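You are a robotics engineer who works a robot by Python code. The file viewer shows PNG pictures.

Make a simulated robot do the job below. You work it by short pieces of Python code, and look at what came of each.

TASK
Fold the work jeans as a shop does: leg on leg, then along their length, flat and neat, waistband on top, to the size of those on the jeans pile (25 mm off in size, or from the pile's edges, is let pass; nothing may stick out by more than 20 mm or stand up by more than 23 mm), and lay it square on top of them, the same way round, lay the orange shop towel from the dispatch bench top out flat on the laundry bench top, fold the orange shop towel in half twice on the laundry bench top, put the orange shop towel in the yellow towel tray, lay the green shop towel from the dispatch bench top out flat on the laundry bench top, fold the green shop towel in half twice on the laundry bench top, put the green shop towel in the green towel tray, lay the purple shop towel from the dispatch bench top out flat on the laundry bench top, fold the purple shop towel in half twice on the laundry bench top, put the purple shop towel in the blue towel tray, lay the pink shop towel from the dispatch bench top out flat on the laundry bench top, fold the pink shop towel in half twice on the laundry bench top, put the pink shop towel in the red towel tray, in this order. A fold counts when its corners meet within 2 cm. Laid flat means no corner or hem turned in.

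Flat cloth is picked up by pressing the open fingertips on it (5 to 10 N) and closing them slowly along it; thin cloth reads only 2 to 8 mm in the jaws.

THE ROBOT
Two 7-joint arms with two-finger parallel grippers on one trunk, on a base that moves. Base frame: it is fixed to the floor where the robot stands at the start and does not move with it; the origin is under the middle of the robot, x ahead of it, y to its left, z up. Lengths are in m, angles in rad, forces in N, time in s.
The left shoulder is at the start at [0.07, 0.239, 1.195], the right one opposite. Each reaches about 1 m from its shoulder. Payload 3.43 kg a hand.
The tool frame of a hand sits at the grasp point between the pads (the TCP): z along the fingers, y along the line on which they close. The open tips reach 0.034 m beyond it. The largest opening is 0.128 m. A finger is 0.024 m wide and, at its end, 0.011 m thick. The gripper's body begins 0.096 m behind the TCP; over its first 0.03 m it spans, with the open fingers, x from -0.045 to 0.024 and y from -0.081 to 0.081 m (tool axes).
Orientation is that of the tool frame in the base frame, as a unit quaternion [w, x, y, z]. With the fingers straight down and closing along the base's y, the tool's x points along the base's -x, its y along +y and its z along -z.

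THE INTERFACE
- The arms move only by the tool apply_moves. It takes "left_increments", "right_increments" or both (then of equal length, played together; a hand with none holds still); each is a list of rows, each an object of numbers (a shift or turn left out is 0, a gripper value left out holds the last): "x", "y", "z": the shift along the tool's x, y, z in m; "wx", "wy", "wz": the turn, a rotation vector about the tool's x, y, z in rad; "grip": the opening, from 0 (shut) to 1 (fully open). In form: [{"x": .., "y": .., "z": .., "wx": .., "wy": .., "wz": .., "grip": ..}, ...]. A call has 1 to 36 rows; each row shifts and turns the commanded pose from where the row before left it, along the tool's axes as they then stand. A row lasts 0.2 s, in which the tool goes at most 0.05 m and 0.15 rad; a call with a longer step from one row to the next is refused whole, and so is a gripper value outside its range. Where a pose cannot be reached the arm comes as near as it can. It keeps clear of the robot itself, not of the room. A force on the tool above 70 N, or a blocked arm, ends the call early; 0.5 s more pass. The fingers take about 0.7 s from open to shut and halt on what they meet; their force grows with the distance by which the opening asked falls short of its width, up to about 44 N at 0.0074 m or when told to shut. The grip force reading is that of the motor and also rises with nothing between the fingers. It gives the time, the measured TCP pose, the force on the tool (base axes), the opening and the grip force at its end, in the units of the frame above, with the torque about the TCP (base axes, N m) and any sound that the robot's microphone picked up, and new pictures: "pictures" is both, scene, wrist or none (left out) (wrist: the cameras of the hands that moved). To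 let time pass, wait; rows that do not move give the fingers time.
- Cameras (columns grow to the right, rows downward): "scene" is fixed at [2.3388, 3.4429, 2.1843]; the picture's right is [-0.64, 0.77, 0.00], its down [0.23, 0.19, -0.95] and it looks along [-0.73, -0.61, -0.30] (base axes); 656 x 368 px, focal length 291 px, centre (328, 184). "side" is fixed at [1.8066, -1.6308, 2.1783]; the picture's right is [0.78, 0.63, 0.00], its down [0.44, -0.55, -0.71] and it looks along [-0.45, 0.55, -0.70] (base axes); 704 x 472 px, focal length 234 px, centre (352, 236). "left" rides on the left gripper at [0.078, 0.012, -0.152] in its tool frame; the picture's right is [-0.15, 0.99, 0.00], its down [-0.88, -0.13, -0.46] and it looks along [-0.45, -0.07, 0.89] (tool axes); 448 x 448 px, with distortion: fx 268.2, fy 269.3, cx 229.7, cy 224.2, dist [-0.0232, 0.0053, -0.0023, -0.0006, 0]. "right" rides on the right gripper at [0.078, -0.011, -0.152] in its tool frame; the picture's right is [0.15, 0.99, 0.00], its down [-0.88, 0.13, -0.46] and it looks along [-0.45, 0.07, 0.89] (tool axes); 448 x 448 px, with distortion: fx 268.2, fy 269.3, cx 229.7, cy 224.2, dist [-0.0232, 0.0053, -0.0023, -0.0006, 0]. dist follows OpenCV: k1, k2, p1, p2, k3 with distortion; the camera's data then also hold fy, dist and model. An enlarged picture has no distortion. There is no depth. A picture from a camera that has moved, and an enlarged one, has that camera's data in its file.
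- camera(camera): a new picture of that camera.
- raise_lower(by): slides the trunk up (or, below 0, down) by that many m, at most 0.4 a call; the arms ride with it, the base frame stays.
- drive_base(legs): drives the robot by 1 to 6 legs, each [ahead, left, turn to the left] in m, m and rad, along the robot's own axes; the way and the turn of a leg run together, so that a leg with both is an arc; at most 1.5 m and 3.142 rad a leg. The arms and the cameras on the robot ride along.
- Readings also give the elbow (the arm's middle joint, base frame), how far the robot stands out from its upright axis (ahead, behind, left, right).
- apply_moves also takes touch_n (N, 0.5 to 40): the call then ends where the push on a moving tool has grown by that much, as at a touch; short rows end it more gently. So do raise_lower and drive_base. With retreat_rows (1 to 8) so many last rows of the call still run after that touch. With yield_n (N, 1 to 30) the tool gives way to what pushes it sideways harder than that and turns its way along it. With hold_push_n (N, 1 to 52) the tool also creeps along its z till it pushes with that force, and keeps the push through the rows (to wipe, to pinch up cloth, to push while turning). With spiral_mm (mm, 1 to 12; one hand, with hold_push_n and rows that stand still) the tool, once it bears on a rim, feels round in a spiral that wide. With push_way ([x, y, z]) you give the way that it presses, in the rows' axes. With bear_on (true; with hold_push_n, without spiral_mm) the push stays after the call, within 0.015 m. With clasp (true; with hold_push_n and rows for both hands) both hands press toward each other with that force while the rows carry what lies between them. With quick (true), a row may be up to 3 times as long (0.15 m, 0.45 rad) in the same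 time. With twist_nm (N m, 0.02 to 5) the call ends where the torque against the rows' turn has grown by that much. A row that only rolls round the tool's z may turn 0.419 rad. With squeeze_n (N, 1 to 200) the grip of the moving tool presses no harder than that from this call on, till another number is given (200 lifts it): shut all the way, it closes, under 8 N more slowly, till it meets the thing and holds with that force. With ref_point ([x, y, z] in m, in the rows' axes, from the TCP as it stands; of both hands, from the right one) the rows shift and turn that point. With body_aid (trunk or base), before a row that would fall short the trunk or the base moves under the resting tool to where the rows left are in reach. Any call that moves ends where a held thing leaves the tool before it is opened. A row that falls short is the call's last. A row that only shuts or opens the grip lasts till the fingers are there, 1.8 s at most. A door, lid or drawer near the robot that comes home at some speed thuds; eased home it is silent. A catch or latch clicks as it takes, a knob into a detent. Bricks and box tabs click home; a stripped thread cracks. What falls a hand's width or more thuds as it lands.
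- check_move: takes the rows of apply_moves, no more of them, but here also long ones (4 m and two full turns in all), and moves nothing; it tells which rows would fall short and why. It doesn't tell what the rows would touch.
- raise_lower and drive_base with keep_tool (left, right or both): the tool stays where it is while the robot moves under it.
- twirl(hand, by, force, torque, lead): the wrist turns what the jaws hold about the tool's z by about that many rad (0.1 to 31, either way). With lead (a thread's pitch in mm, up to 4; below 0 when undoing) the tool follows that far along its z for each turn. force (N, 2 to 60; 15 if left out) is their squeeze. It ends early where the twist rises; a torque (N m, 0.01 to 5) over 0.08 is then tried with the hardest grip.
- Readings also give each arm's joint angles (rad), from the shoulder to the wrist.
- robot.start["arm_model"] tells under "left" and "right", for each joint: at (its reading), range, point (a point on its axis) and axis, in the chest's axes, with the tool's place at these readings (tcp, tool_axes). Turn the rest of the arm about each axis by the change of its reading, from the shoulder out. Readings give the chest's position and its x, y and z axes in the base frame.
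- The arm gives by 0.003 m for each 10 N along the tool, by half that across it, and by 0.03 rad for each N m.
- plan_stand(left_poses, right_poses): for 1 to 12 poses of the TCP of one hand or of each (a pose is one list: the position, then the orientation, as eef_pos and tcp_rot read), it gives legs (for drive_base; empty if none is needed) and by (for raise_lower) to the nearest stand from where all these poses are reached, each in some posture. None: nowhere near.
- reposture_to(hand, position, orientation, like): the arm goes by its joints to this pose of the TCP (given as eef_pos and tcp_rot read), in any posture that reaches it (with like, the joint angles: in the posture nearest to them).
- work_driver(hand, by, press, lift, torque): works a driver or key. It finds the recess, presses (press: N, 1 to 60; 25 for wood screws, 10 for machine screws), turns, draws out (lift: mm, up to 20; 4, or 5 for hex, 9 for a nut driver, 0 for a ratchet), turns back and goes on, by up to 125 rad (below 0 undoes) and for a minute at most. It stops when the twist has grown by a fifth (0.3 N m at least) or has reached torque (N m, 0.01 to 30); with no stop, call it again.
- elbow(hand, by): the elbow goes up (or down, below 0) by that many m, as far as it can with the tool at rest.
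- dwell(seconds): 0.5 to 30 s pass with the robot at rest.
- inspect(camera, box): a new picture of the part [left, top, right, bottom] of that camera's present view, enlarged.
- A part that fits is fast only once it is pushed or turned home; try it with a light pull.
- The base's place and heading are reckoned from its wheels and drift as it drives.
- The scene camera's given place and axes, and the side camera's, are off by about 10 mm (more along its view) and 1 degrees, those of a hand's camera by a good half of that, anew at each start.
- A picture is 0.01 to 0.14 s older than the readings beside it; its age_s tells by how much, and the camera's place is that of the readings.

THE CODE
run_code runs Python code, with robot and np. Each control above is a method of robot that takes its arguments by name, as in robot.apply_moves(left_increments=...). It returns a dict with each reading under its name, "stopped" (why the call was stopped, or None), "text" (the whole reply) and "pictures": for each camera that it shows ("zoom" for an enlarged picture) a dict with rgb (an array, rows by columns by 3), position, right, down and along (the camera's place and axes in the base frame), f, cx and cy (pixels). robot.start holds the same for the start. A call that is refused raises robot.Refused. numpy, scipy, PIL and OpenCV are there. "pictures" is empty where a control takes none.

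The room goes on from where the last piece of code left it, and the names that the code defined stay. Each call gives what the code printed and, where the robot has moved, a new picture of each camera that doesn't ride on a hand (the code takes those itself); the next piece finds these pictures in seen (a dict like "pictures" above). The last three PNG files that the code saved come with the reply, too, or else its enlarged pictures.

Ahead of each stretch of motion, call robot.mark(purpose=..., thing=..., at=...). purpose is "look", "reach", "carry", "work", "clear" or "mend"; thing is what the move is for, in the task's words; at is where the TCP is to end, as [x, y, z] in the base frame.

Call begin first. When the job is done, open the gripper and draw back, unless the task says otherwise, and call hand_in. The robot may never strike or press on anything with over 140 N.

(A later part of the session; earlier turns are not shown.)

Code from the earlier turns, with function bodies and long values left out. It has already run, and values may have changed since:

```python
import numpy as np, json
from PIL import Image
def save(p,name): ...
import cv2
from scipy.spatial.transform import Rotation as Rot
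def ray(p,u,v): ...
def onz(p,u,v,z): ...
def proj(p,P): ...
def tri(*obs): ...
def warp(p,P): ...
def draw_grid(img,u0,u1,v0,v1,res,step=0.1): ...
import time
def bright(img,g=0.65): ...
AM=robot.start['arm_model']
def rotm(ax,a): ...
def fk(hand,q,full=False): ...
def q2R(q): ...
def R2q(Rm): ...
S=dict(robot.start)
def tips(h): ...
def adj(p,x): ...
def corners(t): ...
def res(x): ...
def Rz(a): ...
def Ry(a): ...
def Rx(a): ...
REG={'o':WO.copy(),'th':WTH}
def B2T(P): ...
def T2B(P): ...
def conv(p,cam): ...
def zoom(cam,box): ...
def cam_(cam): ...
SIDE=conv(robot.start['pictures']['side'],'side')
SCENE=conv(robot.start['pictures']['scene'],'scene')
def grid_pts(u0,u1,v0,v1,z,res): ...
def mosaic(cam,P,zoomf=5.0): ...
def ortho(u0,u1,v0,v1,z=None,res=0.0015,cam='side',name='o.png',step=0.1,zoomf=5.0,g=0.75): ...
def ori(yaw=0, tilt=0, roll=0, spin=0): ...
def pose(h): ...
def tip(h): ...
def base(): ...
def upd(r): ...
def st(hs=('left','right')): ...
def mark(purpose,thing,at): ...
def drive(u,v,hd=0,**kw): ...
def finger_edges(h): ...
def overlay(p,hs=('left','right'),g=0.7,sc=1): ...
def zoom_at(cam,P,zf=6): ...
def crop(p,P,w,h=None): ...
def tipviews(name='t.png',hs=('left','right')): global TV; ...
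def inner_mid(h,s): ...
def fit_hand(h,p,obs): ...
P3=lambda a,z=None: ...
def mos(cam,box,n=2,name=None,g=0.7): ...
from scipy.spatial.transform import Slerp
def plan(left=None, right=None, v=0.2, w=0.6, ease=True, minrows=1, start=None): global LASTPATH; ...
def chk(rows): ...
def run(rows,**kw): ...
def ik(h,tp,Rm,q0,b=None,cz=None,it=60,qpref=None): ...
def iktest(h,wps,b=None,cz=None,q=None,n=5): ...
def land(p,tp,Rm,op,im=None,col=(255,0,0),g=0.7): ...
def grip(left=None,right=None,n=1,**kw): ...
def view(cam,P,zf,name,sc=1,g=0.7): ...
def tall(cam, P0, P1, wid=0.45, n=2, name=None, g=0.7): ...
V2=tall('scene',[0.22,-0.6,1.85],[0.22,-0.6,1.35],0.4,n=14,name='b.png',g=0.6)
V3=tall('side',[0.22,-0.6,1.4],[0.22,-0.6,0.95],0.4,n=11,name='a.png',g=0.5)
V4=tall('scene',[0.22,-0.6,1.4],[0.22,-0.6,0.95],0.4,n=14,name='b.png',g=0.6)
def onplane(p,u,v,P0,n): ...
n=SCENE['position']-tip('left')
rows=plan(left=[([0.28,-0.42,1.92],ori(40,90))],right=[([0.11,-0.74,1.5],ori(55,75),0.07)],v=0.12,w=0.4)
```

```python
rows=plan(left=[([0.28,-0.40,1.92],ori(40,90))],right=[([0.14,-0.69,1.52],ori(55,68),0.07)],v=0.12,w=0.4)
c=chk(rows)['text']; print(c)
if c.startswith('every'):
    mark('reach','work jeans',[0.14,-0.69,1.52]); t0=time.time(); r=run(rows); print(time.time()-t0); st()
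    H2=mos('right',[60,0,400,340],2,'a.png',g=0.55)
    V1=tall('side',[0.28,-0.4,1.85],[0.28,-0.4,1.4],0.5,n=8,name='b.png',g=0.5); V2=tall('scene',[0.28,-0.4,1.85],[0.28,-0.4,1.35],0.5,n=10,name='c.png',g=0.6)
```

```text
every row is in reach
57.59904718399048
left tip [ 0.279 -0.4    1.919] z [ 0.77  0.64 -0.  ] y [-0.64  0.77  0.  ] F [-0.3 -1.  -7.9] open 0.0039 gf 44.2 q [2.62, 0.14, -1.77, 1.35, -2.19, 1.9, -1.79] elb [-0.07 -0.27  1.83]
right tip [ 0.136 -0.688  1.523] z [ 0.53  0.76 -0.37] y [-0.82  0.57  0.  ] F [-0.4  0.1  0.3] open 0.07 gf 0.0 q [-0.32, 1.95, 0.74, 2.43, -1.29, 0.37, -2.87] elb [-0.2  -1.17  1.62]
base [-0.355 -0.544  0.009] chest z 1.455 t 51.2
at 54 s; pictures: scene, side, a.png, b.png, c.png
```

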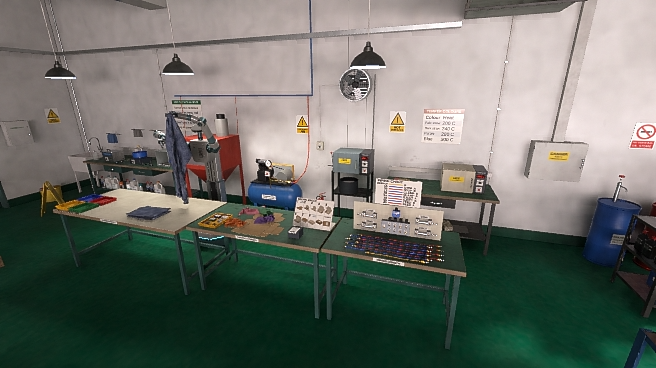

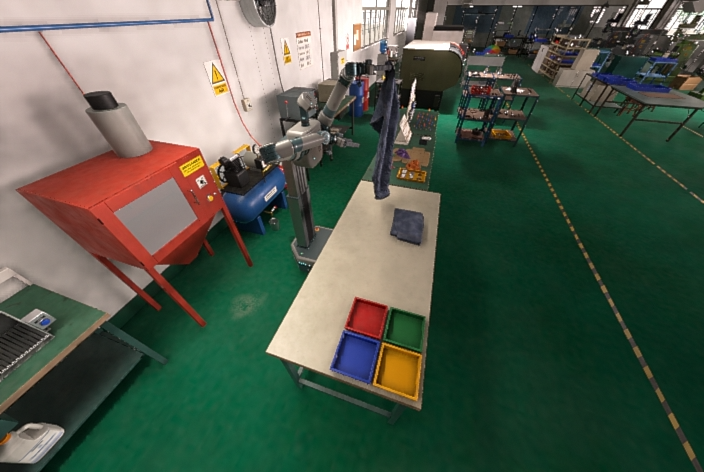

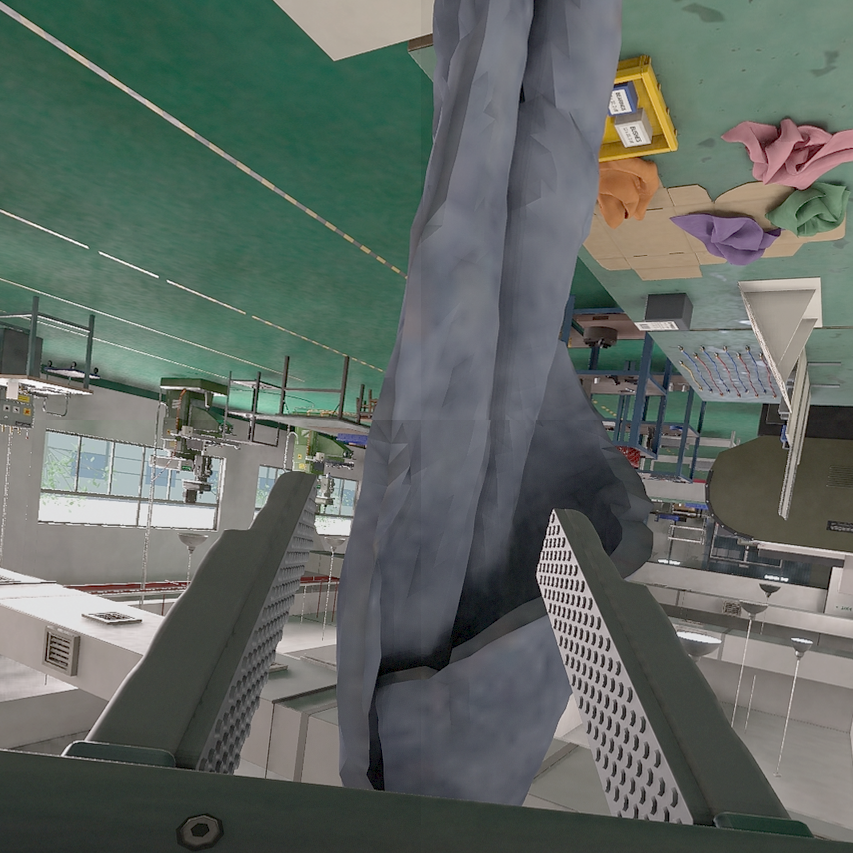

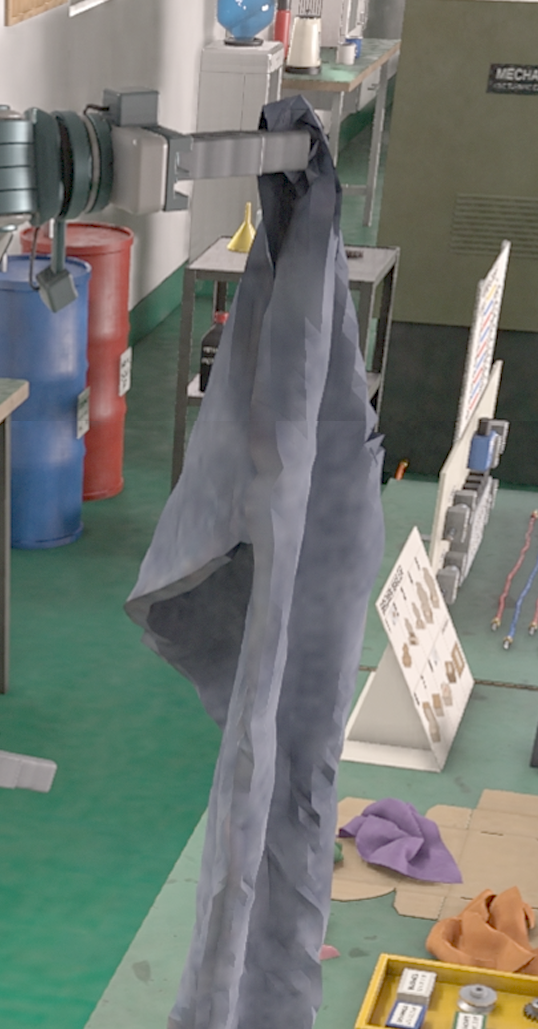

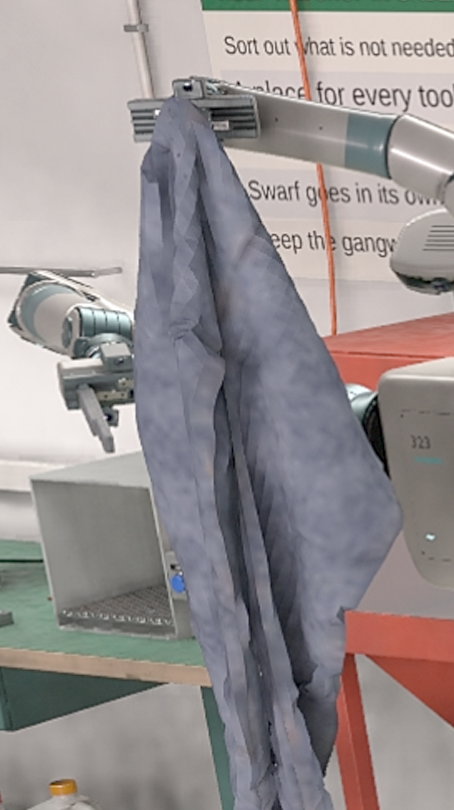

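```python
H3=zoom('right',[180,225,280,325]); V1=crop(zoom_at('side',[0.22,-0.42,1.6],10),[0.22,-0.42,1.6],448)
Image.fromarray(cv2.resize(np.hstack([bright(H3['rgb'],0.45),bright(V1['rgb'],0.45)]),None,fx=1.8,fy=1.8,interpolation=cv2.INTER_CUBIC)).save('a.png')
L=cam_('left'); Image.fromarray(bright(L['rgb'],0.5)).save('b.png')
```

```text
at 57 s; pictures: a.png, b.png
```

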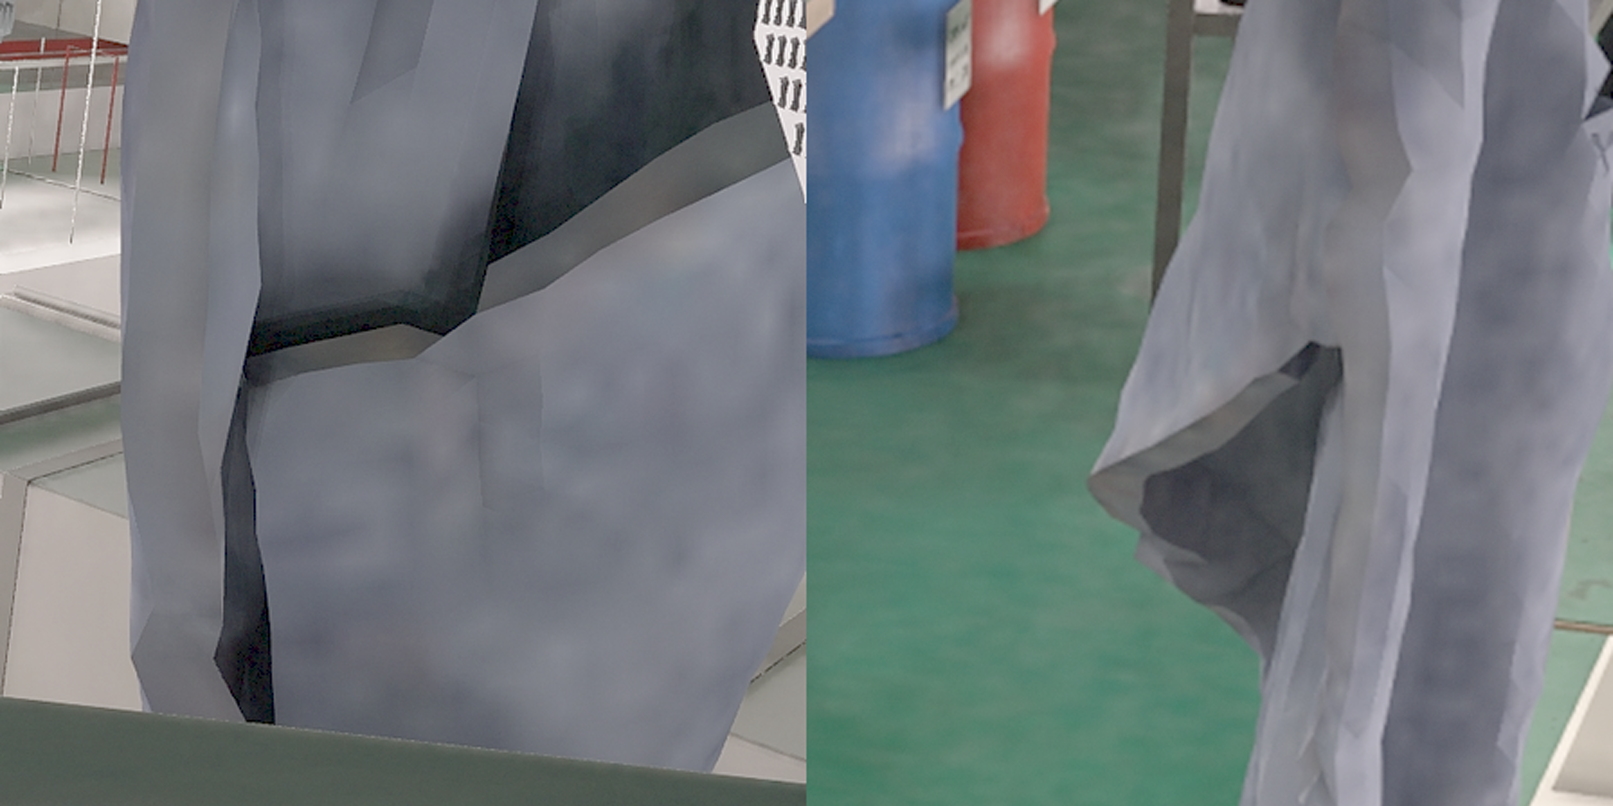

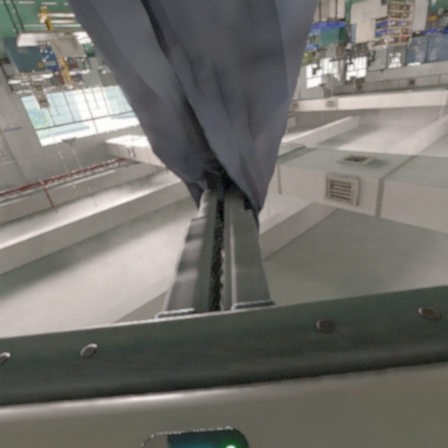

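```python
t0=time.time(); upd(robot.dwell(seconds=3)); print(time.time()-t0)
H3=zoom('right',[170,190,320,340]); V1=crop(zoom_at('side',[0.22,-0.42,1.6],10),[0.22,-0.42,1.6],448); H4=zoom('right',[170,190,320,340])
print(np.abs(H3['rgb'].astype(float)-H4['rgb']).mean())
Image.fromarray(cv2.resize(np.hstack([bright(H3['rgb'],0.45),bright(V1['rgb'],0.45)]),None,fx=2,fy=2,interpolation=cv2.INTER_CUBIC)).save('a.png')
```

```text
27.001752376556396
2.8166653380102042
at 61 s; pictures: scene, side, a.png
```

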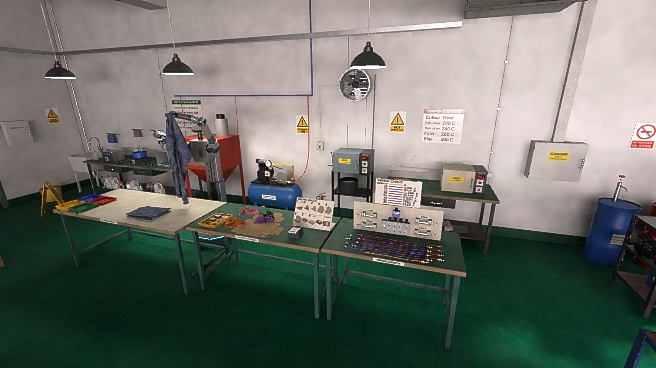

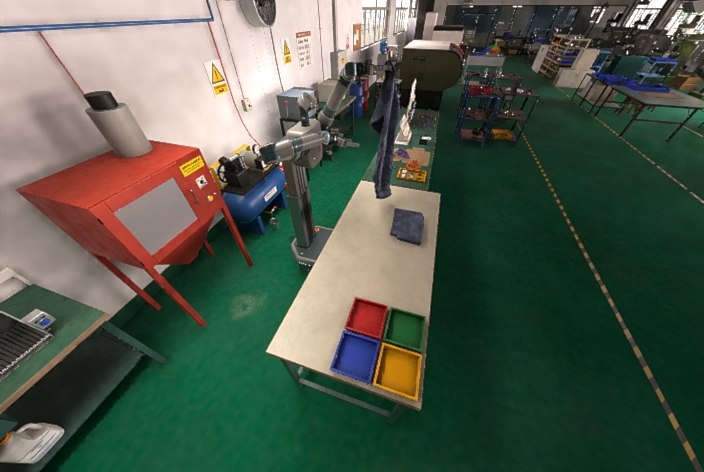

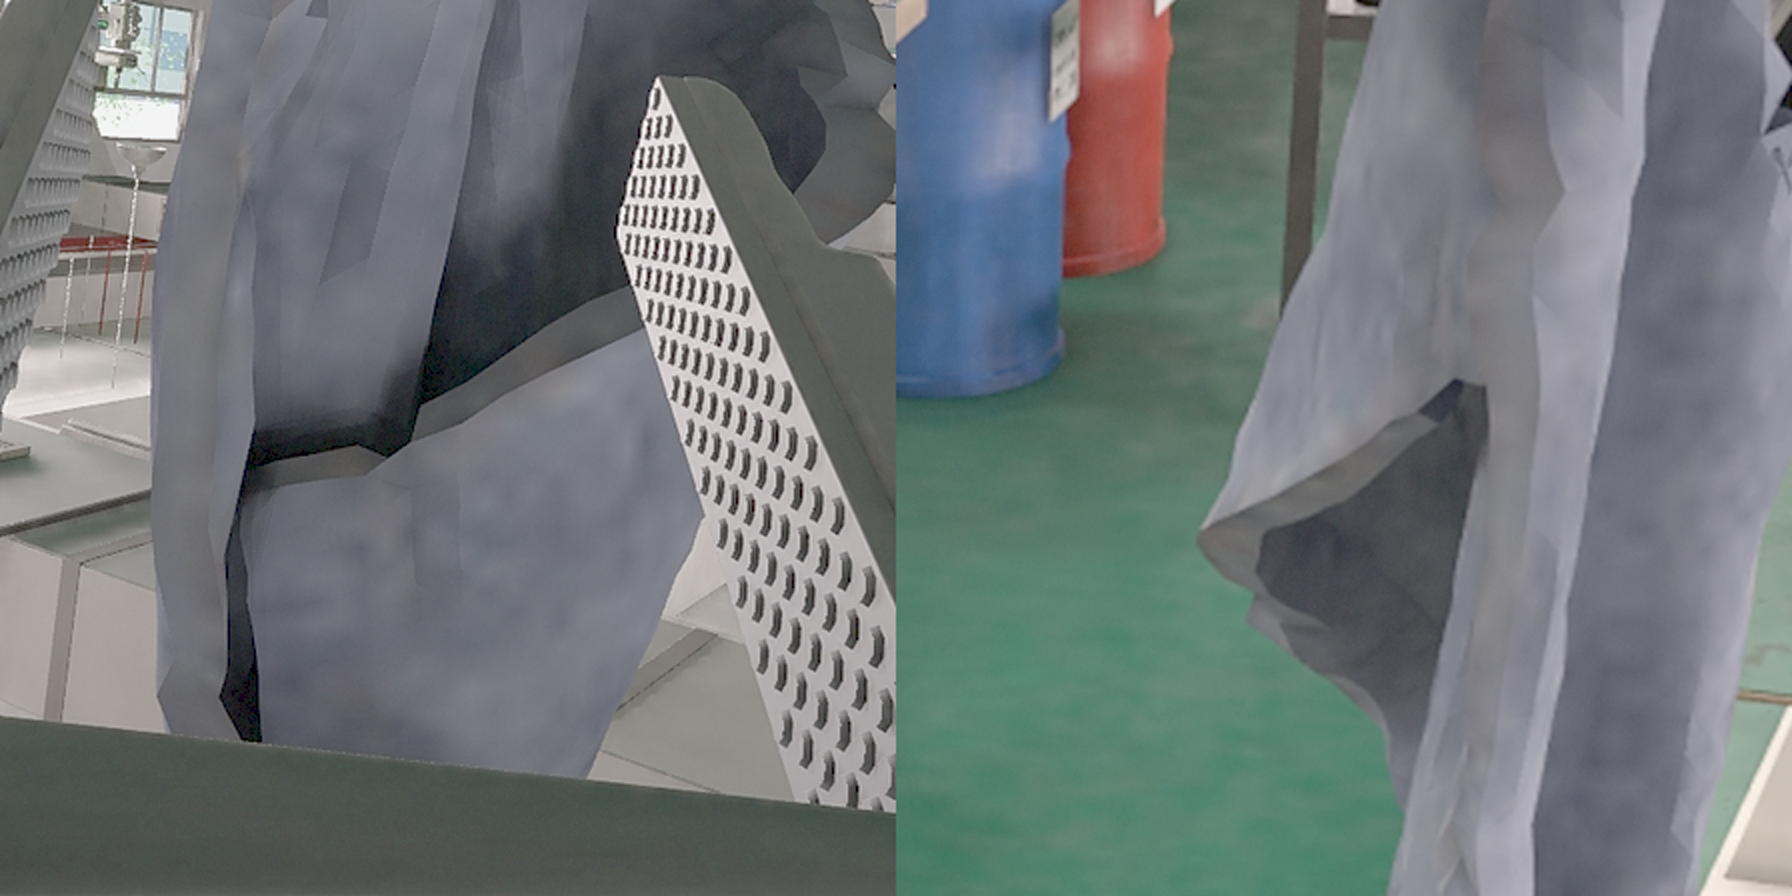

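```python
def t2(a,b): 
    X,e=tri((H3,a[0]/2,a[1]/2),(V1,(b[0]-896)/2,b[1]/2)); return np.round(X,3),e[0],round(np.linalg.norm(X-tip('left')),3)
print('kink',t2((385,458),(1455,380)),t2((410,445),(1420,412)))
print('rim',t2((640,330),(1300,480)),t2((640,330),(1250,505)),t2((640,330),(1200,535)))
print('corner',t2((245,490),(1487,388)))
print('front band',t2((220,555),(1540,260)),t2((220,695),(1563,190)),t2((160,690),(1563,190)))
im=cv2.resize(bright(V1['rgb'],0.45),None,fx=2,fy=2)
for a,col in (((245,490),(255,0,0)),((385,458),(0,255,0)),((520,385),(255,255,0)),((640,330),(0,255,255)),((430,330),(255,0,255))):
    o,d=ray(H3,a[0]/2,a[1]/2)
    for s in np.arange(0.35,0.62,0.01):
        uv=proj(V1,o+s*d)*2; cv2.circle(im,(int(uv[0]),int(uv[1])),3 if abs(s*20-round(s*20))<1e-3 else 1,col,-1)
    print(a,np.round(o+0.45*d,3),np.round(o+0.5*d,3))
Image.fromarray(im).save('a.png')
```

```text
kink (array([ 0.263, -0.442,  1.633]), 0.0004, np.float64(0.289)) (array([ 0.252, -0.449,  1.625]), 0.0007, np.float64(0.299))
rim (array([ 0.201, -0.406,  1.583]), 0.0, np.float64(0.345)) (array([ 0.19 , -0.433,  1.58 ]), 0.0016, np.float64(0.351)) (array([ 0.179, -0.461,  1.577]), 0.0025, np.float64(0.361))
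corner (array([ 0.283, -0.484,  1.643]), 0.0021, np.float64(0.288))
front band (array([ 0.297, -0.466,  1.675]), 0.0075, np.float64(0.252)) (array([ 0.296, -0.469,  1.708]), 0.0042, np.float64(0.222)) (array([ 0.303, -0.486,  1.709]), 0.001, np.float64(0.228))
(245, 490) [ 0.273 -0.502  1.636] [ 0.299 -0.462  1.649]
(385, 458) [ 0.242 -0.48   1.623] [ 0.265 -0.437  1.634]
(520, 385) [ 0.214 -0.46   1.598] [ 0.234 -0.415  1.606]
(640, 330) [ 0.186 -0.445  1.577] [ 0.203 -0.399  1.584]
(430, 330) [ 0.239 -0.47   1.586] [ 0.262 -0.426  1.594]
at 61 s; pictures: a.png
```

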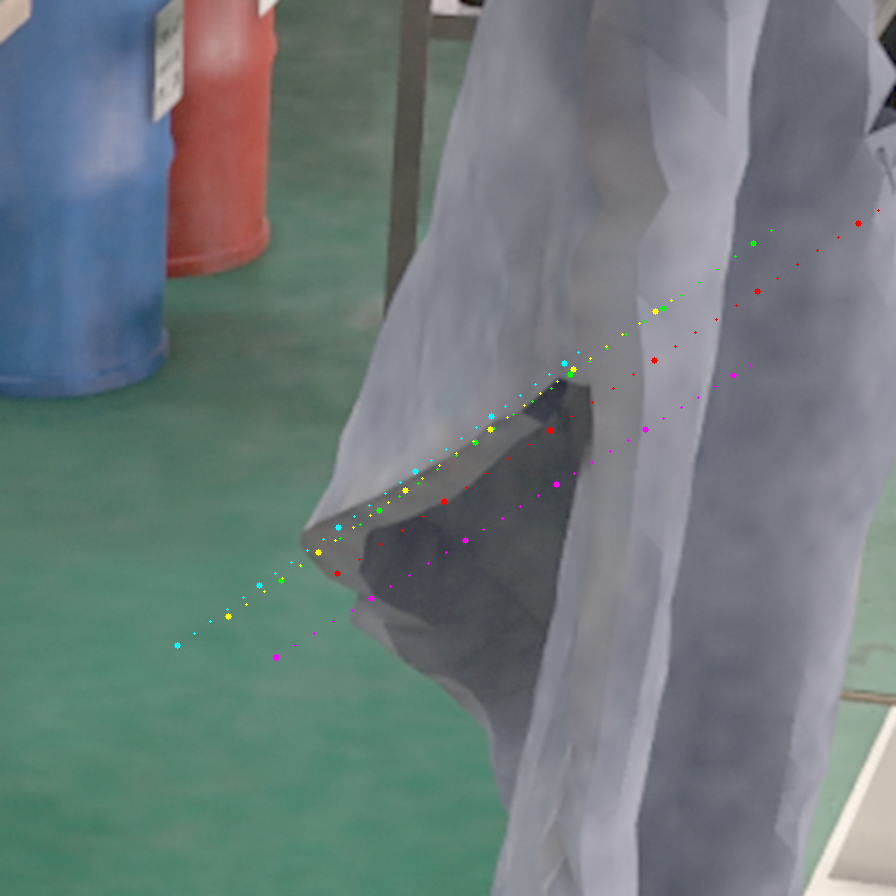

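```python
rows=plan(left=[([0.285,-0.40,1.945],ori(35,90,0,-90)),([0.29,-0.40,1.97],ori(30,90,0,-179))],v=0.12,w=0.7)
c=chk(rows)['text']; print(c)
if c.startswith('every'):
    mark('work','work jeans',[0.29,-0.4,1.97]); t0=time.time(); r=run(rows); print(time.time()-t0); st()
    H2=mos('right',[60,0,400,340],2,'a.png',g=0.5)
    V1=tall('side',[0.28,-0.4,1.9],[0.28,-0.4,1.4],0.5,n=8,name='b.png',g=0.5); V2=tall('scene',[0.28,-0.4,1.9],[0.28,-0.4,1.35],0.5,n=10,name='c.png',g=0.6)
```

```text
every row is in reach
91.58140158653259
left tip [ 0.292 -0.401  1.972] z [0.87 0.5  0.  ] y [ 0.5  -0.87 -0.02] F [ 0.8 -0.4 -6.4] open 0.0035 gf 44.1 q [2.54, 0.19, -1.53, 1.27, -2.34, 1.8, 1.12] elb [-0.05 -0.26  1.81]
right tip [ 0.136 -0.688  1.523] z [ 0.53  0.76 -0.37] y [-0.82  0.57  0.01] F [-0.8  0.1  0.6] open 0.07 gf 0.0 q [-0.32, 1.95, 0.74, 2.43, -1.28, 0.37, -2.87] elb [-0.2  -1.17  1.62]
base [-0.355 -0.544  0.009] chest z 1.4545 t 70.1
at 73 s; pictures: scene, side, a.png, b.png, c.png
```

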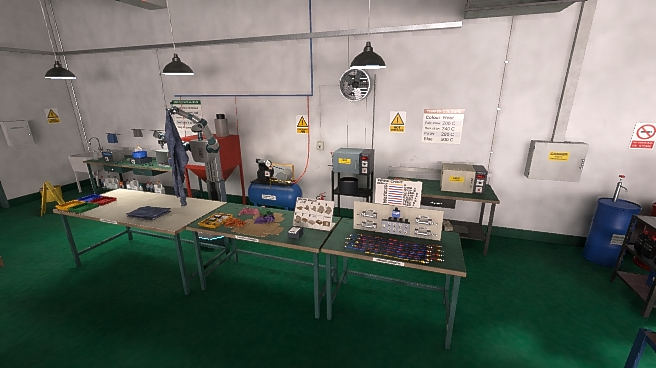

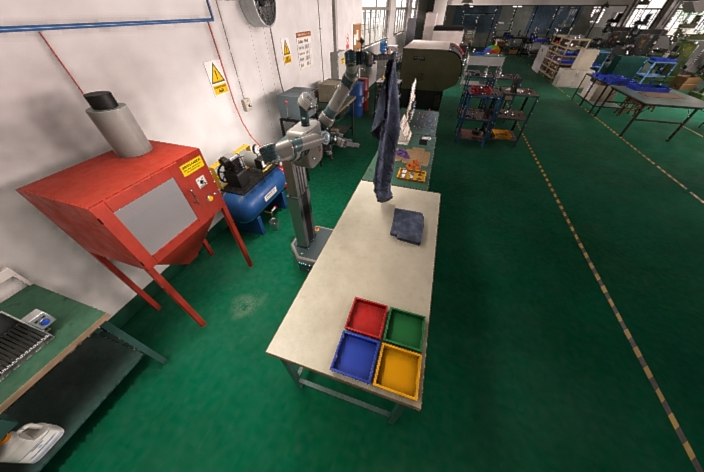

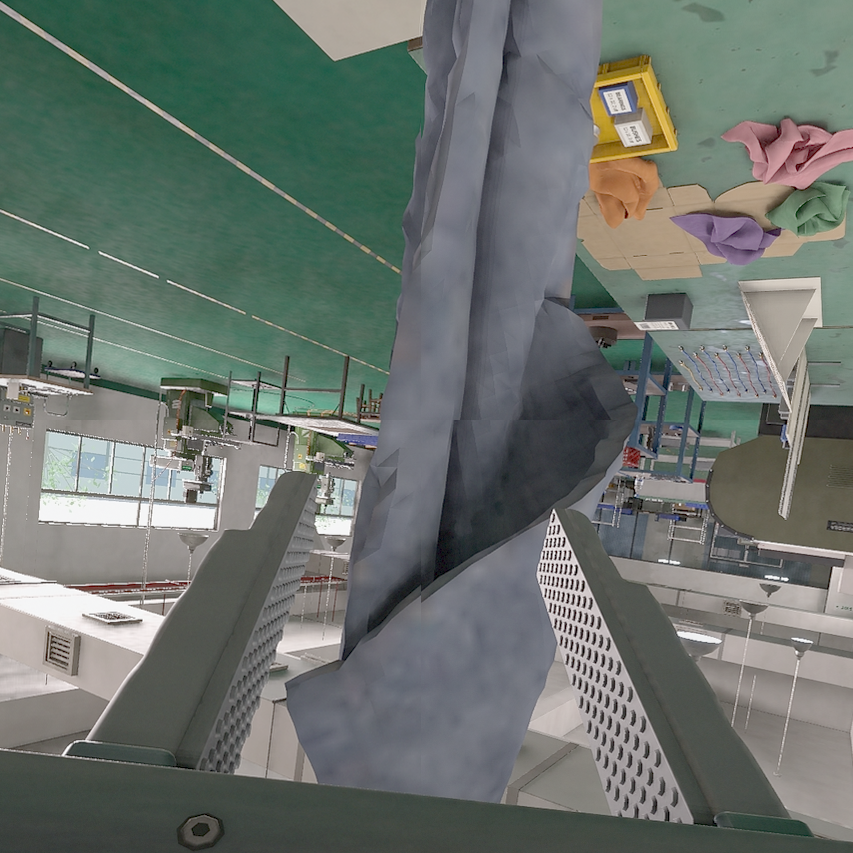

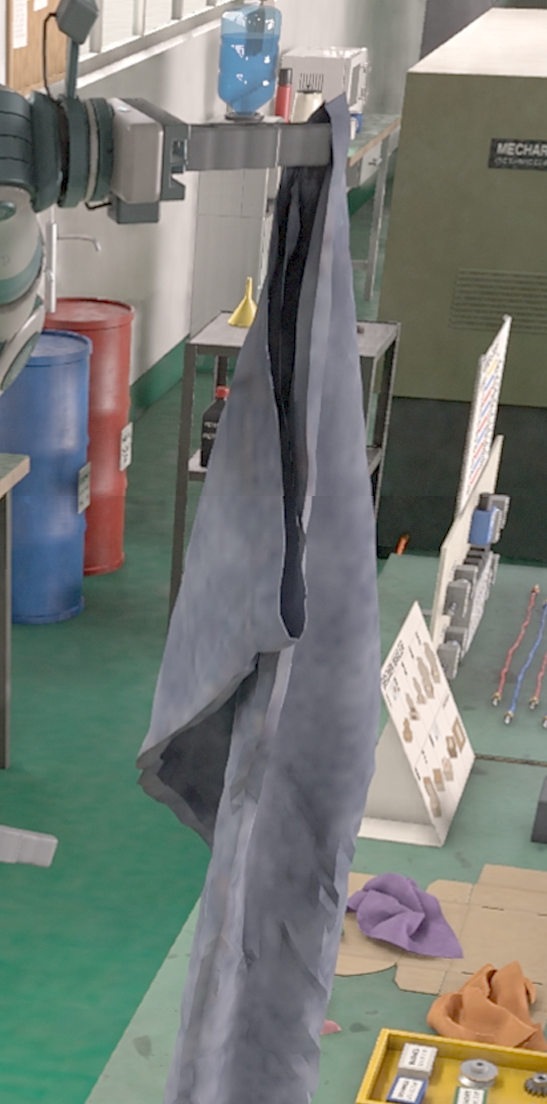

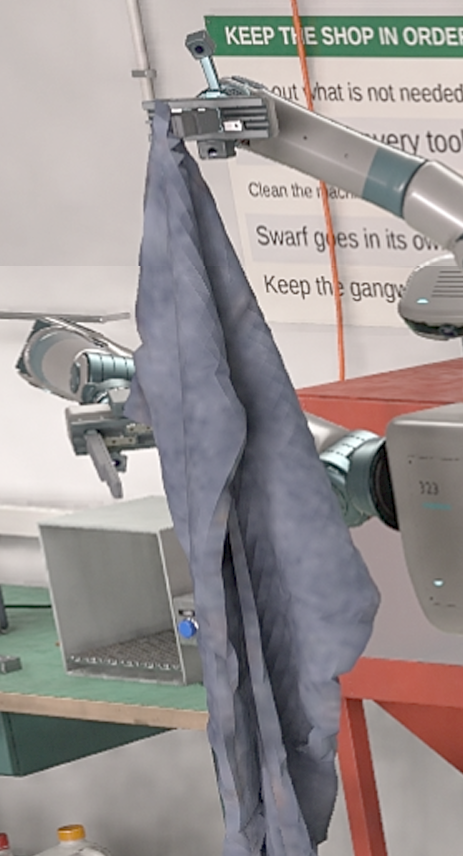

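```python
for k in range(2):
    H3=zoom('right',[150,200,290,340]); V1=crop(zoom_at('side',[0.27,-0.5,1.66],12),[0.27,-0.5,1.66],448)
    if k==0: A0=np.hstack([bright(H3['rgb'],0.45),bright(V1['rgb'],0.45)]); time.sleep(1)
Image.fromarray(np.vstack([A0,np.hstack([bright(H3['rgb'],0.45),bright(V1['rgb'],0.45)])])).save('a.png')
```

```text
at 78 s; pictures: a.png
```

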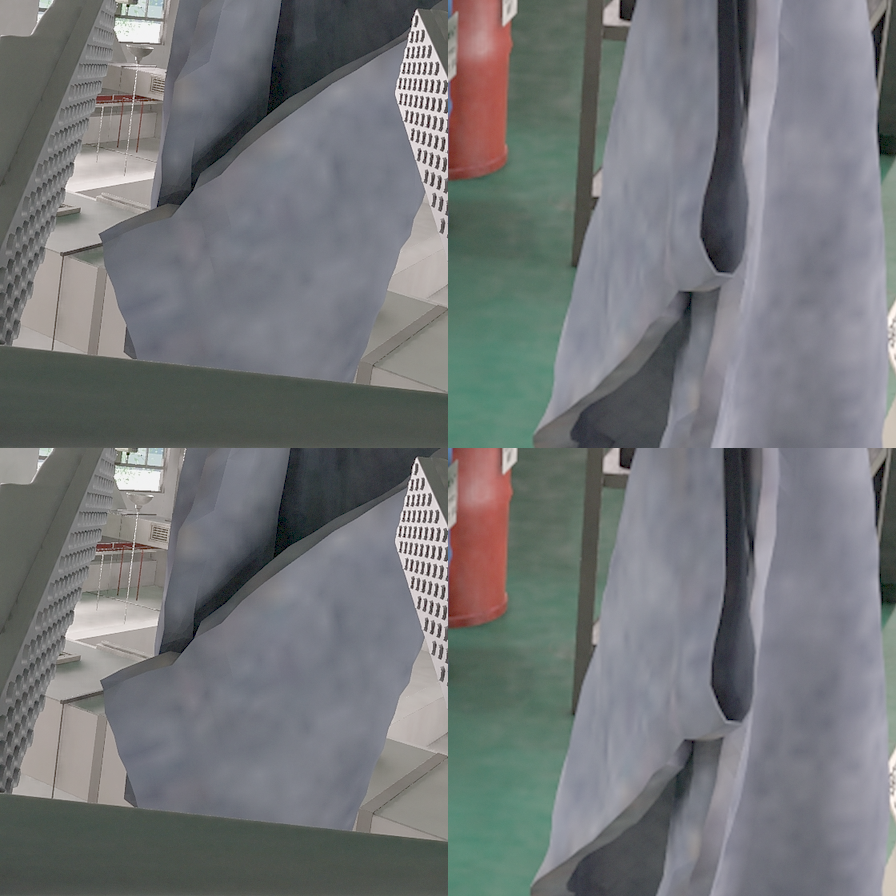

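```python
def t2(a,b): 
    X,e=tri((H3,*a),(V1,*b)); return np.round(X,3),e[0],round(np.linalg.norm(X-tip('left')),3)
print('corner',t2((104,240),(276,273)),t2((101,232),(290,272)))
print('kink',t2((175,217),(243,292)))
print('edge',t2((108,275),(264,236)),t2((117,305),(266,205)))
qr=iktest('right',[(tip('right'),pose('right')[1]),([0.24,-0.6,1.6],ori(80,85)),([0.27,-0.48,1.64],ori(95,90))])
qr=iktest('right',[(tip('right'),pose('right')[1]),([0.24,-0.6,1.6],ori(80,85,0,-90)),([0.27,-0.48,1.64],ori(95,90,0,-179))])
qr=iktest('right',[(tip('right'),pose('right')[1]),([0.24,-0.6,1.6],ori(80,85,0,90)),([0.27,-0.48,1.64],ori(95,90,0,179))])
```

```text
corner (array([ 0.308, -0.53 ,  1.646]), 0.0006, np.float64(0.351)) (array([ 0.315, -0.525,  1.645]), 0.0011, np.float64(0.351))
kink (array([ 0.284, -0.507,  1.629]), 0.0022, np.float64(0.36))
edge (array([ 0.301, -0.532,  1.664]), 0.0024, np.float64(0.335)) (array([ 0.298, -0.525,  1.679]), 0.0011, np.float64(0.318))
right [ 0.14 -0.69  1.52] err 0.000 0.00 [-0.54  1.88  1.    2.42 -1.33  0.48 -2.85] elb [-0.19 -1.18  1.58]
right [ 0.24 -0.6   1.6 ] err 0.284 0.13 [-1.12  2.12  2.15  2.12 -0.83  0.58 -2.97] elb [-0.07 -1.13  1.58]
right [ 0.27 -0.48  1.64] err 0.352 0.07 [-1.12  2.52  2.28  1.97 -0.96  0.68 -2.97] elb [ 0.03 -1.01  1.63]
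right [ 0.14 -0.69  1.52] err 0.000 0.00 [-0.54  1.88  1.    2.42 -1.33  0.48 -2.85] elb [-0.19 -1.18  1.58]
right [ 0.24 -0.6   1.6 ] err 0.404 0.94 [-1.12  2.15  2.54  2.42 -1.17  0.66 -2.97] elb [-0.07 -1.13  1.59]
right [ 0.27 -0.48  1.64] err 0.453 2.38 [-1.12  2.54  2.54  2.31 -1.4   0.71 -2.97] elb [ 0.03 -1.01  1.64]
right [ 0.14 -0.69  1.52] err 0.000 0.00 [-0.54  1.88  1.    2.42 -1.33  0.48 -2.85] elb [-0.19 -1.18  1.58]
right [ 0.24 -0.6   1.6 ] err 0.000 0.00 [-1.11  2.18  1.4   1.87 -0.09  0.52 -2.73] elb [-0.04 -1.11  1.57]
right [ 0.27 -0.48  1.64] err 0.030 0.05 [-1.    2.54  1.12  1.51  0.56  0.83 -1.7 ] elb [ 0.03 -1.    1.65]
at 78 s; pictures: none, as the robot has not moved
```

```python
rows=plan(left=[([0.33,-0.38,1.975],ori(-28,90,0,-179))],right=[([0.21,-0.62,1.655],ori(80,88),0.08)],v=0.1,w=0.35)
c=chk(rows)['text']; print(c)
if c.startswith('every'):
    mark('reach','work jeans',[0.21,-0.62,1.655]); t0=time.time(); r=run(rows); print(time.time()-t0); st()
    time.sleep(2)
    H3=zoom('right',[100,90,360,350]); V1=crop(zoom_at('side',[0.23,-0.5,1.66],8),[0.23,-0.5,1.66],448)
    Image.fromarray(cv2.resize(np.hstack([bright(H3['rgb'],0.45),bright(V1['rgb'],0.45)]),None,fx=1.5,fy=1.5,interpolation=cv2.INTER_CUBIC)).save('a.png')
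```

```text
right hand would fall short: row 6, 7, 8, 9, 10, 11, 12, 13, 14, 15 (row 6: joint 1, 7 at its end (1 is at the shoulder); short by 0.011 m and 0.052 rad; another posture of the arm reaches the last pose; with body_aid the robot looks for a place from which the rows are in reach)
at 80 s; pictures: scene, side
```

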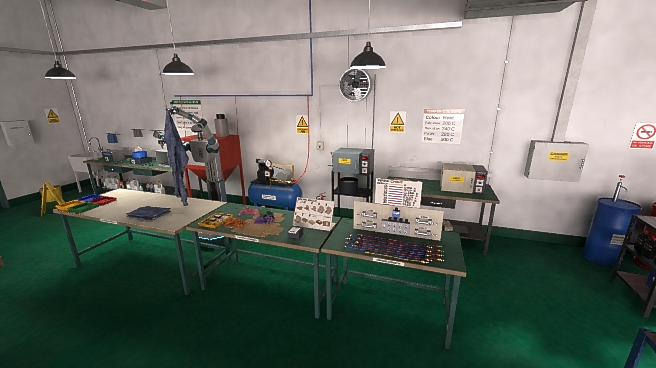

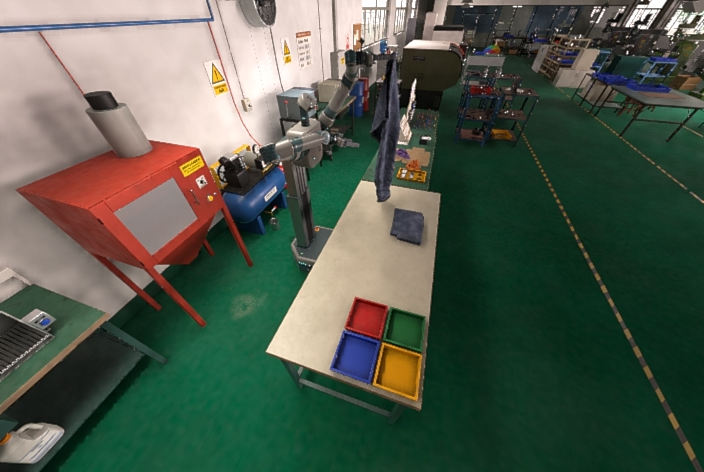

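```python
def track(h,q,seq,n=4):
    # seq: (tip,R,base,chest z); gives worst errors and joint margin
    rg=np.array(AM[h]['range']); out=[]; prev=None
    for tp,Rm,b,cz in seq:
        tp=np.array(tp,float); b=np.array(b,float); we=0;wr=0;mg=9
        steps=[(tp,Rm,b,cz)]
        if prev is not None:
            sl=Slerp([0,1],Rot.from_matrix([prev[1],Rm]))
            steps=[(prev[0]+s*(tp-prev[0]),sl(s).as_matrix(),prev[2]+s*(b-prev[2]),prev[3]+s*(cz-prev[3])) for s in np.linspace(0,1,n+1)[1:]]
        for a in steps:
            q,ep,er,el=ik(h,a[0],a[1],q,a[2],a[3],it=14 if prev is not None else 50); we=max(we,ep);wr=max(wr,er); mg=min(mg,np.minimum(q-rg[:,0],rg[:,1]-q).min())
        out.append((q.copy(),we,wr,mg,el)); prev=(tp,Rm,b,cz)
    return out
def show(out):
    for q,we,wr,mg,el in out: print('  ',np.round(q,2),'err %.3f %.2f margin %.2f'%(we,wr,mg),'elb',np.round(el,2))
b0=base(); hd=np.radians(-45)
seqR=[([0.21,-0.62,1.655],ori(80,88),b0,1.455),([0.225,-0.45,1.655],ori(80,88),b0,1.455),([0.1,-0.68,1.95],ori(45,90),b0,1.455),
 ([0.09,-1.3,1.95],ori(0,90),[-0.36,-0.85,hd],1.455),([0.09,-1.1,1.7],ori(0,70),[-0.36,-0.85,hd],1.455),([0.09,-0.6,1.15],ori(0,30),[-0.36,-0.4,hd],1.2),([0.09,-0.12,0.84],ori(0,0),[-0.36,0.0,hd],1.2)]
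for q0 in ([2.0,0.6,-1.3,1.8,-1.8,1.0,-2.5],[2.0,0.6,-1.3,1.8,1.3,-1.0,0.5],[1.2,1.0,-0.6,1.9,-1.0,0.7,-2.5],[1.2,1.0,-0.6,1.9,2.0,-0.7,0.5]):
    print(q0); show(track('right',q0,seqR))
seqL=[(tip('left'),pose('left')[1],b0,1.455),([0.33,-0.38,1.975],ori(-28,90,0,-179),b0,1.455),([0.35,-0.43,1.95],ori(-20,90,0,-179),b0,1.455),
 ([0.46,-1.3,1.95],ori(-60,90,0,-179),[-0.36,-0.85,hd],1.455),([0.46,-1.1,1.7],ori(-55,75,0,-179),[-0.36,-0.85,hd],1.455),([0.46,-0.6,1.15],ori(-30,35,0,-179),[-0.36,-0.4,hd],1.2),([0.46,-0.12,0.84],ori(0,15,0,-179),[-0.36,0.0,hd],1.2)]
show(track('left',S['left_joint angles'],seqL))
```

```text
[2.0, 0.6, -1.3, 1.8, -1.8, 1.0, -2.5]
   [ 1.18  0.25  0.07  1.9  -1.5   1.58 -2.97] err 0.000 0.21 margin 0.03 elb [ 0.11 -0.88  1.33]
   [ 1.3   0.29 -0.49  1.88 -1.62  1.06 -2.97] err 0.000 0.20 margin 0.03 elb [ 0.12 -0.89  1.38]
   [ 2.13  0.67 -0.54  1.78 -1.64  1.43 -2.49] err 0.000 0.00 margin 0.19 elb [-0.01 -1.03  1.67]
   [ 2.11  0.43 -0.88  1.44 -1.8   1.06 -2.64] err 0.000 0.00 margin 0.36 elb [-0.35 -1.41  1.68]
   [ 2.12  0.32 -1.09  2.04 -1.91  1.31 -1.95] err 0.000 0.00 margin 0.47 elb [-0.31 -1.38  1.69]
   [ 1.95  0.08 -1.39  2.01 -1.63  1.39 -1.92] err 0.000 0.00 margin 0.43 elb [-0.2  -0.9   1.37]
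   [ 1.54 -0.28 -1.8   1.6  -1.6   1.35 -2.04] err 0.000 0.00 margin 0.12 elb [-0.09 -0.39  1.18]
[2.0, 0.6, -1.3, 1.8, 1.3, -1.0, 0.5]
   [ 1.39  0.84 -0.66  1.9   2.15 -0.85 -0.3 ] err 0.000 0.00 margin 0.61 elb [ 0.02 -1.08  1.43]
   [ 1.54  0.55 -0.92  1.88  1.77 -0.64 -0.  ] err 0.000 0.00 margin 0.60 elb [ 0.09 -0.98  1.47]
   [ 2.31  0.82 -0.88  1.78  1.66 -1.18  0.65] err 0.000 0.00 margin 0.52 elb [-0.07 -1.08  1.68]
   [ 2.18  0.47 -1.02  1.44  1.42 -0.97  0.52] err 0.000 0.00 margin 0.69 elb [-0.38 -1.41  1.7 ]
   [ 2.18  0.35 -1.18  2.04  1.26 -1.22  1.22] err 0.000 0.00 margin 0.47 elb [-0.33 -1.38  1.71]
   [ 2.    0.09 -1.45  2.01  1.54 -1.33  1.23] err 0.000 0.00 margin 0.43 elb [-0.21 -0.89  1.38]
   [ 1.54 -0.28 -1.79  1.6   1.54 -1.36  1.1 ] err 0.000 0.00 margin 0.12 elb [-0.09 -0.39  1.18]
[1.2, 1.0, -0.6, 1.9, -1.0, 0.7, -2.5]
   [ 1.18  0.24  0.07  1.9  -1.5   1.58 -2.97] err 0.000 0.21 margin 0.03 elb [ 0.11 -0.88  1.33]
   [ 1.3   0.29 -0.49  1.88 -1.62  1.06 -2.97] err 0.000 0.20 margin 0.03 elb [ 0.12 -0.89  1.38]
   [ 2.13  0.67 -0.54  1.78 -1.64  1.43 -2.49] err 0.000 0.00 margin 0.19 elb [-0.01 -1.03  1.67]
   [ 2.11  0.43 -0.88  1.44 -1.8   1.06 -2.64] err 0.000 0.00 margin 0.36 elb [-0.35 -1.41  1.68]
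   [ 2.12  0.32 -1.09  2.04 -1.91  1.31 -1.95] err 0.000 0.00 margin 0.47 elb [-0.31 -1.38  1.69]
   [ 1.95  0.08 -1.39  2.01 -1.63  1.39 -1.92] err 0.000 0.00 margin 0.43 elb [-0.2  -0.9   1.37]
   [ 1.54 -0.28 -1.8   1.6  -1.6   1.35 -2.04] err 0.000 0.00 margin 0.12 elb [-0.09 -0.39  1.18]
[1.2, 1.0, -0.6, 1.9, 2.0, -0.7, 0.5]
   [ 1.3   0.74 -0.5   1.9   2.03 -0.97 -0.21] err 0.000 0.00 margin 0.61 elb [ 0.04 -1.06  1.4 ]
   [ 1.44  0.47 -0.75  1.88  1.66 -0.79  0.03] err 0.000 0.00 margin 0.60 elb [ 0.11 -0.95  1.43]
   [ 2.2   0.75 -0.69  1.78  1.57 -1.31  0.65] err 0.000 0.00 margin 0.52 elb [-0.04 -1.05  1.67]
   [ 2.1   0.42 -0.86  1.44  1.33 -1.08  0.5 ] err 0.000 0.00 margin 0.74 elb [-0.35 -1.41  1.68]
   [ 2.08  0.3  -1.04  2.04  1.22 -1.36  1.17] err 0.000 0.00 margin 0.47 elb [-0.3  -1.39  1.67]
   [ 1.92  0.08 -1.37  2.01  1.5  -1.42  1.22] err 0.000 0.00 margin 0.43 elb [-0.2  -0.9   1.36]
   [ 1.53 -0.27 -1.78  1.6   1.52 -1.37  1.1 ] err 0.000 0.00 margin 0.13 elb [-0.09 -0.4   1.18]
   [ 2.63  0.17 -1.72  1.24 -2.18  1.69  1.19] err 0.000 0.00 margin 0.32 elb [-0.08 -0.26  1.83]
   [ 2.37  0.63 -1.32  1.33 -1.66  0.93  0.47] err 0.000 0.00 margin 0.36 elb [-0.05 -0.07  1.72]
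   [ 2.38  0.54 -1.4   1.42 -1.92  0.98  0.78] err 0.000 0.00 margin 0.59 elb [-0.03 -0.11  1.74]
   [ 2.23  0.33 -1.3   0.5  -1.61  0.78 -0.06] err 0.000 0.00 margin 0.47 elb [ 0.16 -0.88  1.72]
   [ 2.14  1.08 -1.49  1.65 -1.83  0.95  0.52] err 0.000 0.00 margin 0.77 elb [ 0.25 -0.61  1.58]
   [ 1.99  1.02 -1.7   1.72 -1.82  1.41  0.95] err 0.000 0.00 margin 0.59 elb [ 0.27 -0.19  1.3 ]
   [ 1.55  1.02 -1.81  1.57 -1.85  1.26  1.4 ] err 0.000 0.00 margin 0.61 elb [0.28 0.19 1.19]
at 80 s; pictures: none, as the robot has not moved
```

```python
def fkT(h,q,b=None,cz=None):
    b=base() if b is None else b; cz=S['chest position'][2] if cz is None else cz
    p,a,pts,axs=fk(h,q,True); Rb=Rz(b[2]); o=np.array([b[0],b[1],cz])+Rb@[0.005,0,0]
    return Rb@(p+0.034*a[:,2])+o,Rb@a,pts@Rb.T+o
qa=np.array(S['right_joint angles'])
for tp in ([0.21,-0.64,1.655],):
    qb=ik('right',tp,ori(80,88),[1.39,0.84,-0.66,1.9,2.15,-0.85,-0.3])[0]; print(qb)
    for s in np.linspace(0,1,9):
        t,a,pts=fkT('right',qa+s*(qb-qa)); print(np.round(t,2),np.round(a[:,2],2),np.round(pts[3],2))
```

```text
[ 1.33069929  0.8255401  -0.56258959  1.8873665   2.14052808 -0.92644327
 -0.29811554]
[ 0.13 -0.68  1.53] [ 0.53  0.76 -0.37] [-0.2  -1.17  1.62]
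[ 0.14 -0.72  1.62] [ 0.57  0.82 -0.06] [-0.24 -1.19  1.57]
[ 0.16 -0.8   1.7 ] [0.64 0.72 0.27] [-0.25 -1.21  1.51]
[ 0.19 -0.89  1.74] [0.72 0.51 0.48] [-0.24 -1.21  1.46]
[ 0.24 -0.96  1.73] [0.81 0.33 0.49] [-0.21 -1.2   1.41]
[ 0.29 -0.96  1.69] [0.87 0.33 0.36] [-0.16 -1.19  1.37]
[ 0.32 -0.88  1.65] [0.83 0.52 0.2 ] [-0.1  -1.16  1.36]
[ 0.3  -0.75  1.64] [0.59 0.8  0.06] [-0.04 -1.12  1.37]
[ 0.21 -0.64  1.65] [ 0.17  0.98 -0.03] [ 0.02 -1.08  1.41]
at 80 s; pictures: none, as the robot has not moved
```

```python
def repost(h,tp,Rm,like=None):
    P=T2B(np.array(tp)-0.034*Rm[:,2]); kw={} if like is None else dict(like=[float(x) for x in like])
    r=upd(robot.reposture_to(hand=h,position=[float(x) for x in P],orientation=R2q(Rz(REG['th'])@Rm),**kw)); return r
mark('reach','work jeans',[0.21,-0.67,1.655]); t0=time.time()
r=run(plan(left=[([0.33,-0.38,1.975],ori(-28,90,0,-179))],v=0.1,w=0.4))
r=repost('right',[0.21,-0.64,1.655],ori(80,88),qb); print(time.time()-t0); st()
H3=zoom('right',[100,90,360,350]); V1=crop(zoom_at('side',[0.23,-0.5,1.66],8),[0.23,-0.5,1.66],448)
Image.fromarray(cv2.resize(np.hstack([bright(H3['rgb'],0.45),bright(V1['rgb'],0.45)]),None,fx=1.5,fy=1.5,interpolation=cv2.INTER_CUBIC)).save('a.png')
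```

```text
106.19536519050598
left tip [ 0.331 -0.379  1.973] z [ 0.89 -0.46  0.01] y [-0.46 -0.89 -0.01] F [-0.7  0.3 -6.7] open 0.0035 gf 43.2 q [2.27, 0.62, -1.11, 1.37, -1.78, 1.06, 0.48] elb [-0.02 -0.08  1.7 ]
right tip [ 0.209 -0.639  1.654] z [ 0.18  0.98 -0.03] y [-0.98  0.18  0.  ] F [-0.   1.1 -0.6] open 0.07 gf 0.1 q [-0.4, 2.35, 0.49, 1.91, 0.87, 0.8, 1.25] elb [-0.13 -1.08  1.73]
base [-0.355 -0.544  0.009] chest z 1.4547 t 90.5
at 91 s; pictures: scene, side, a.png
```

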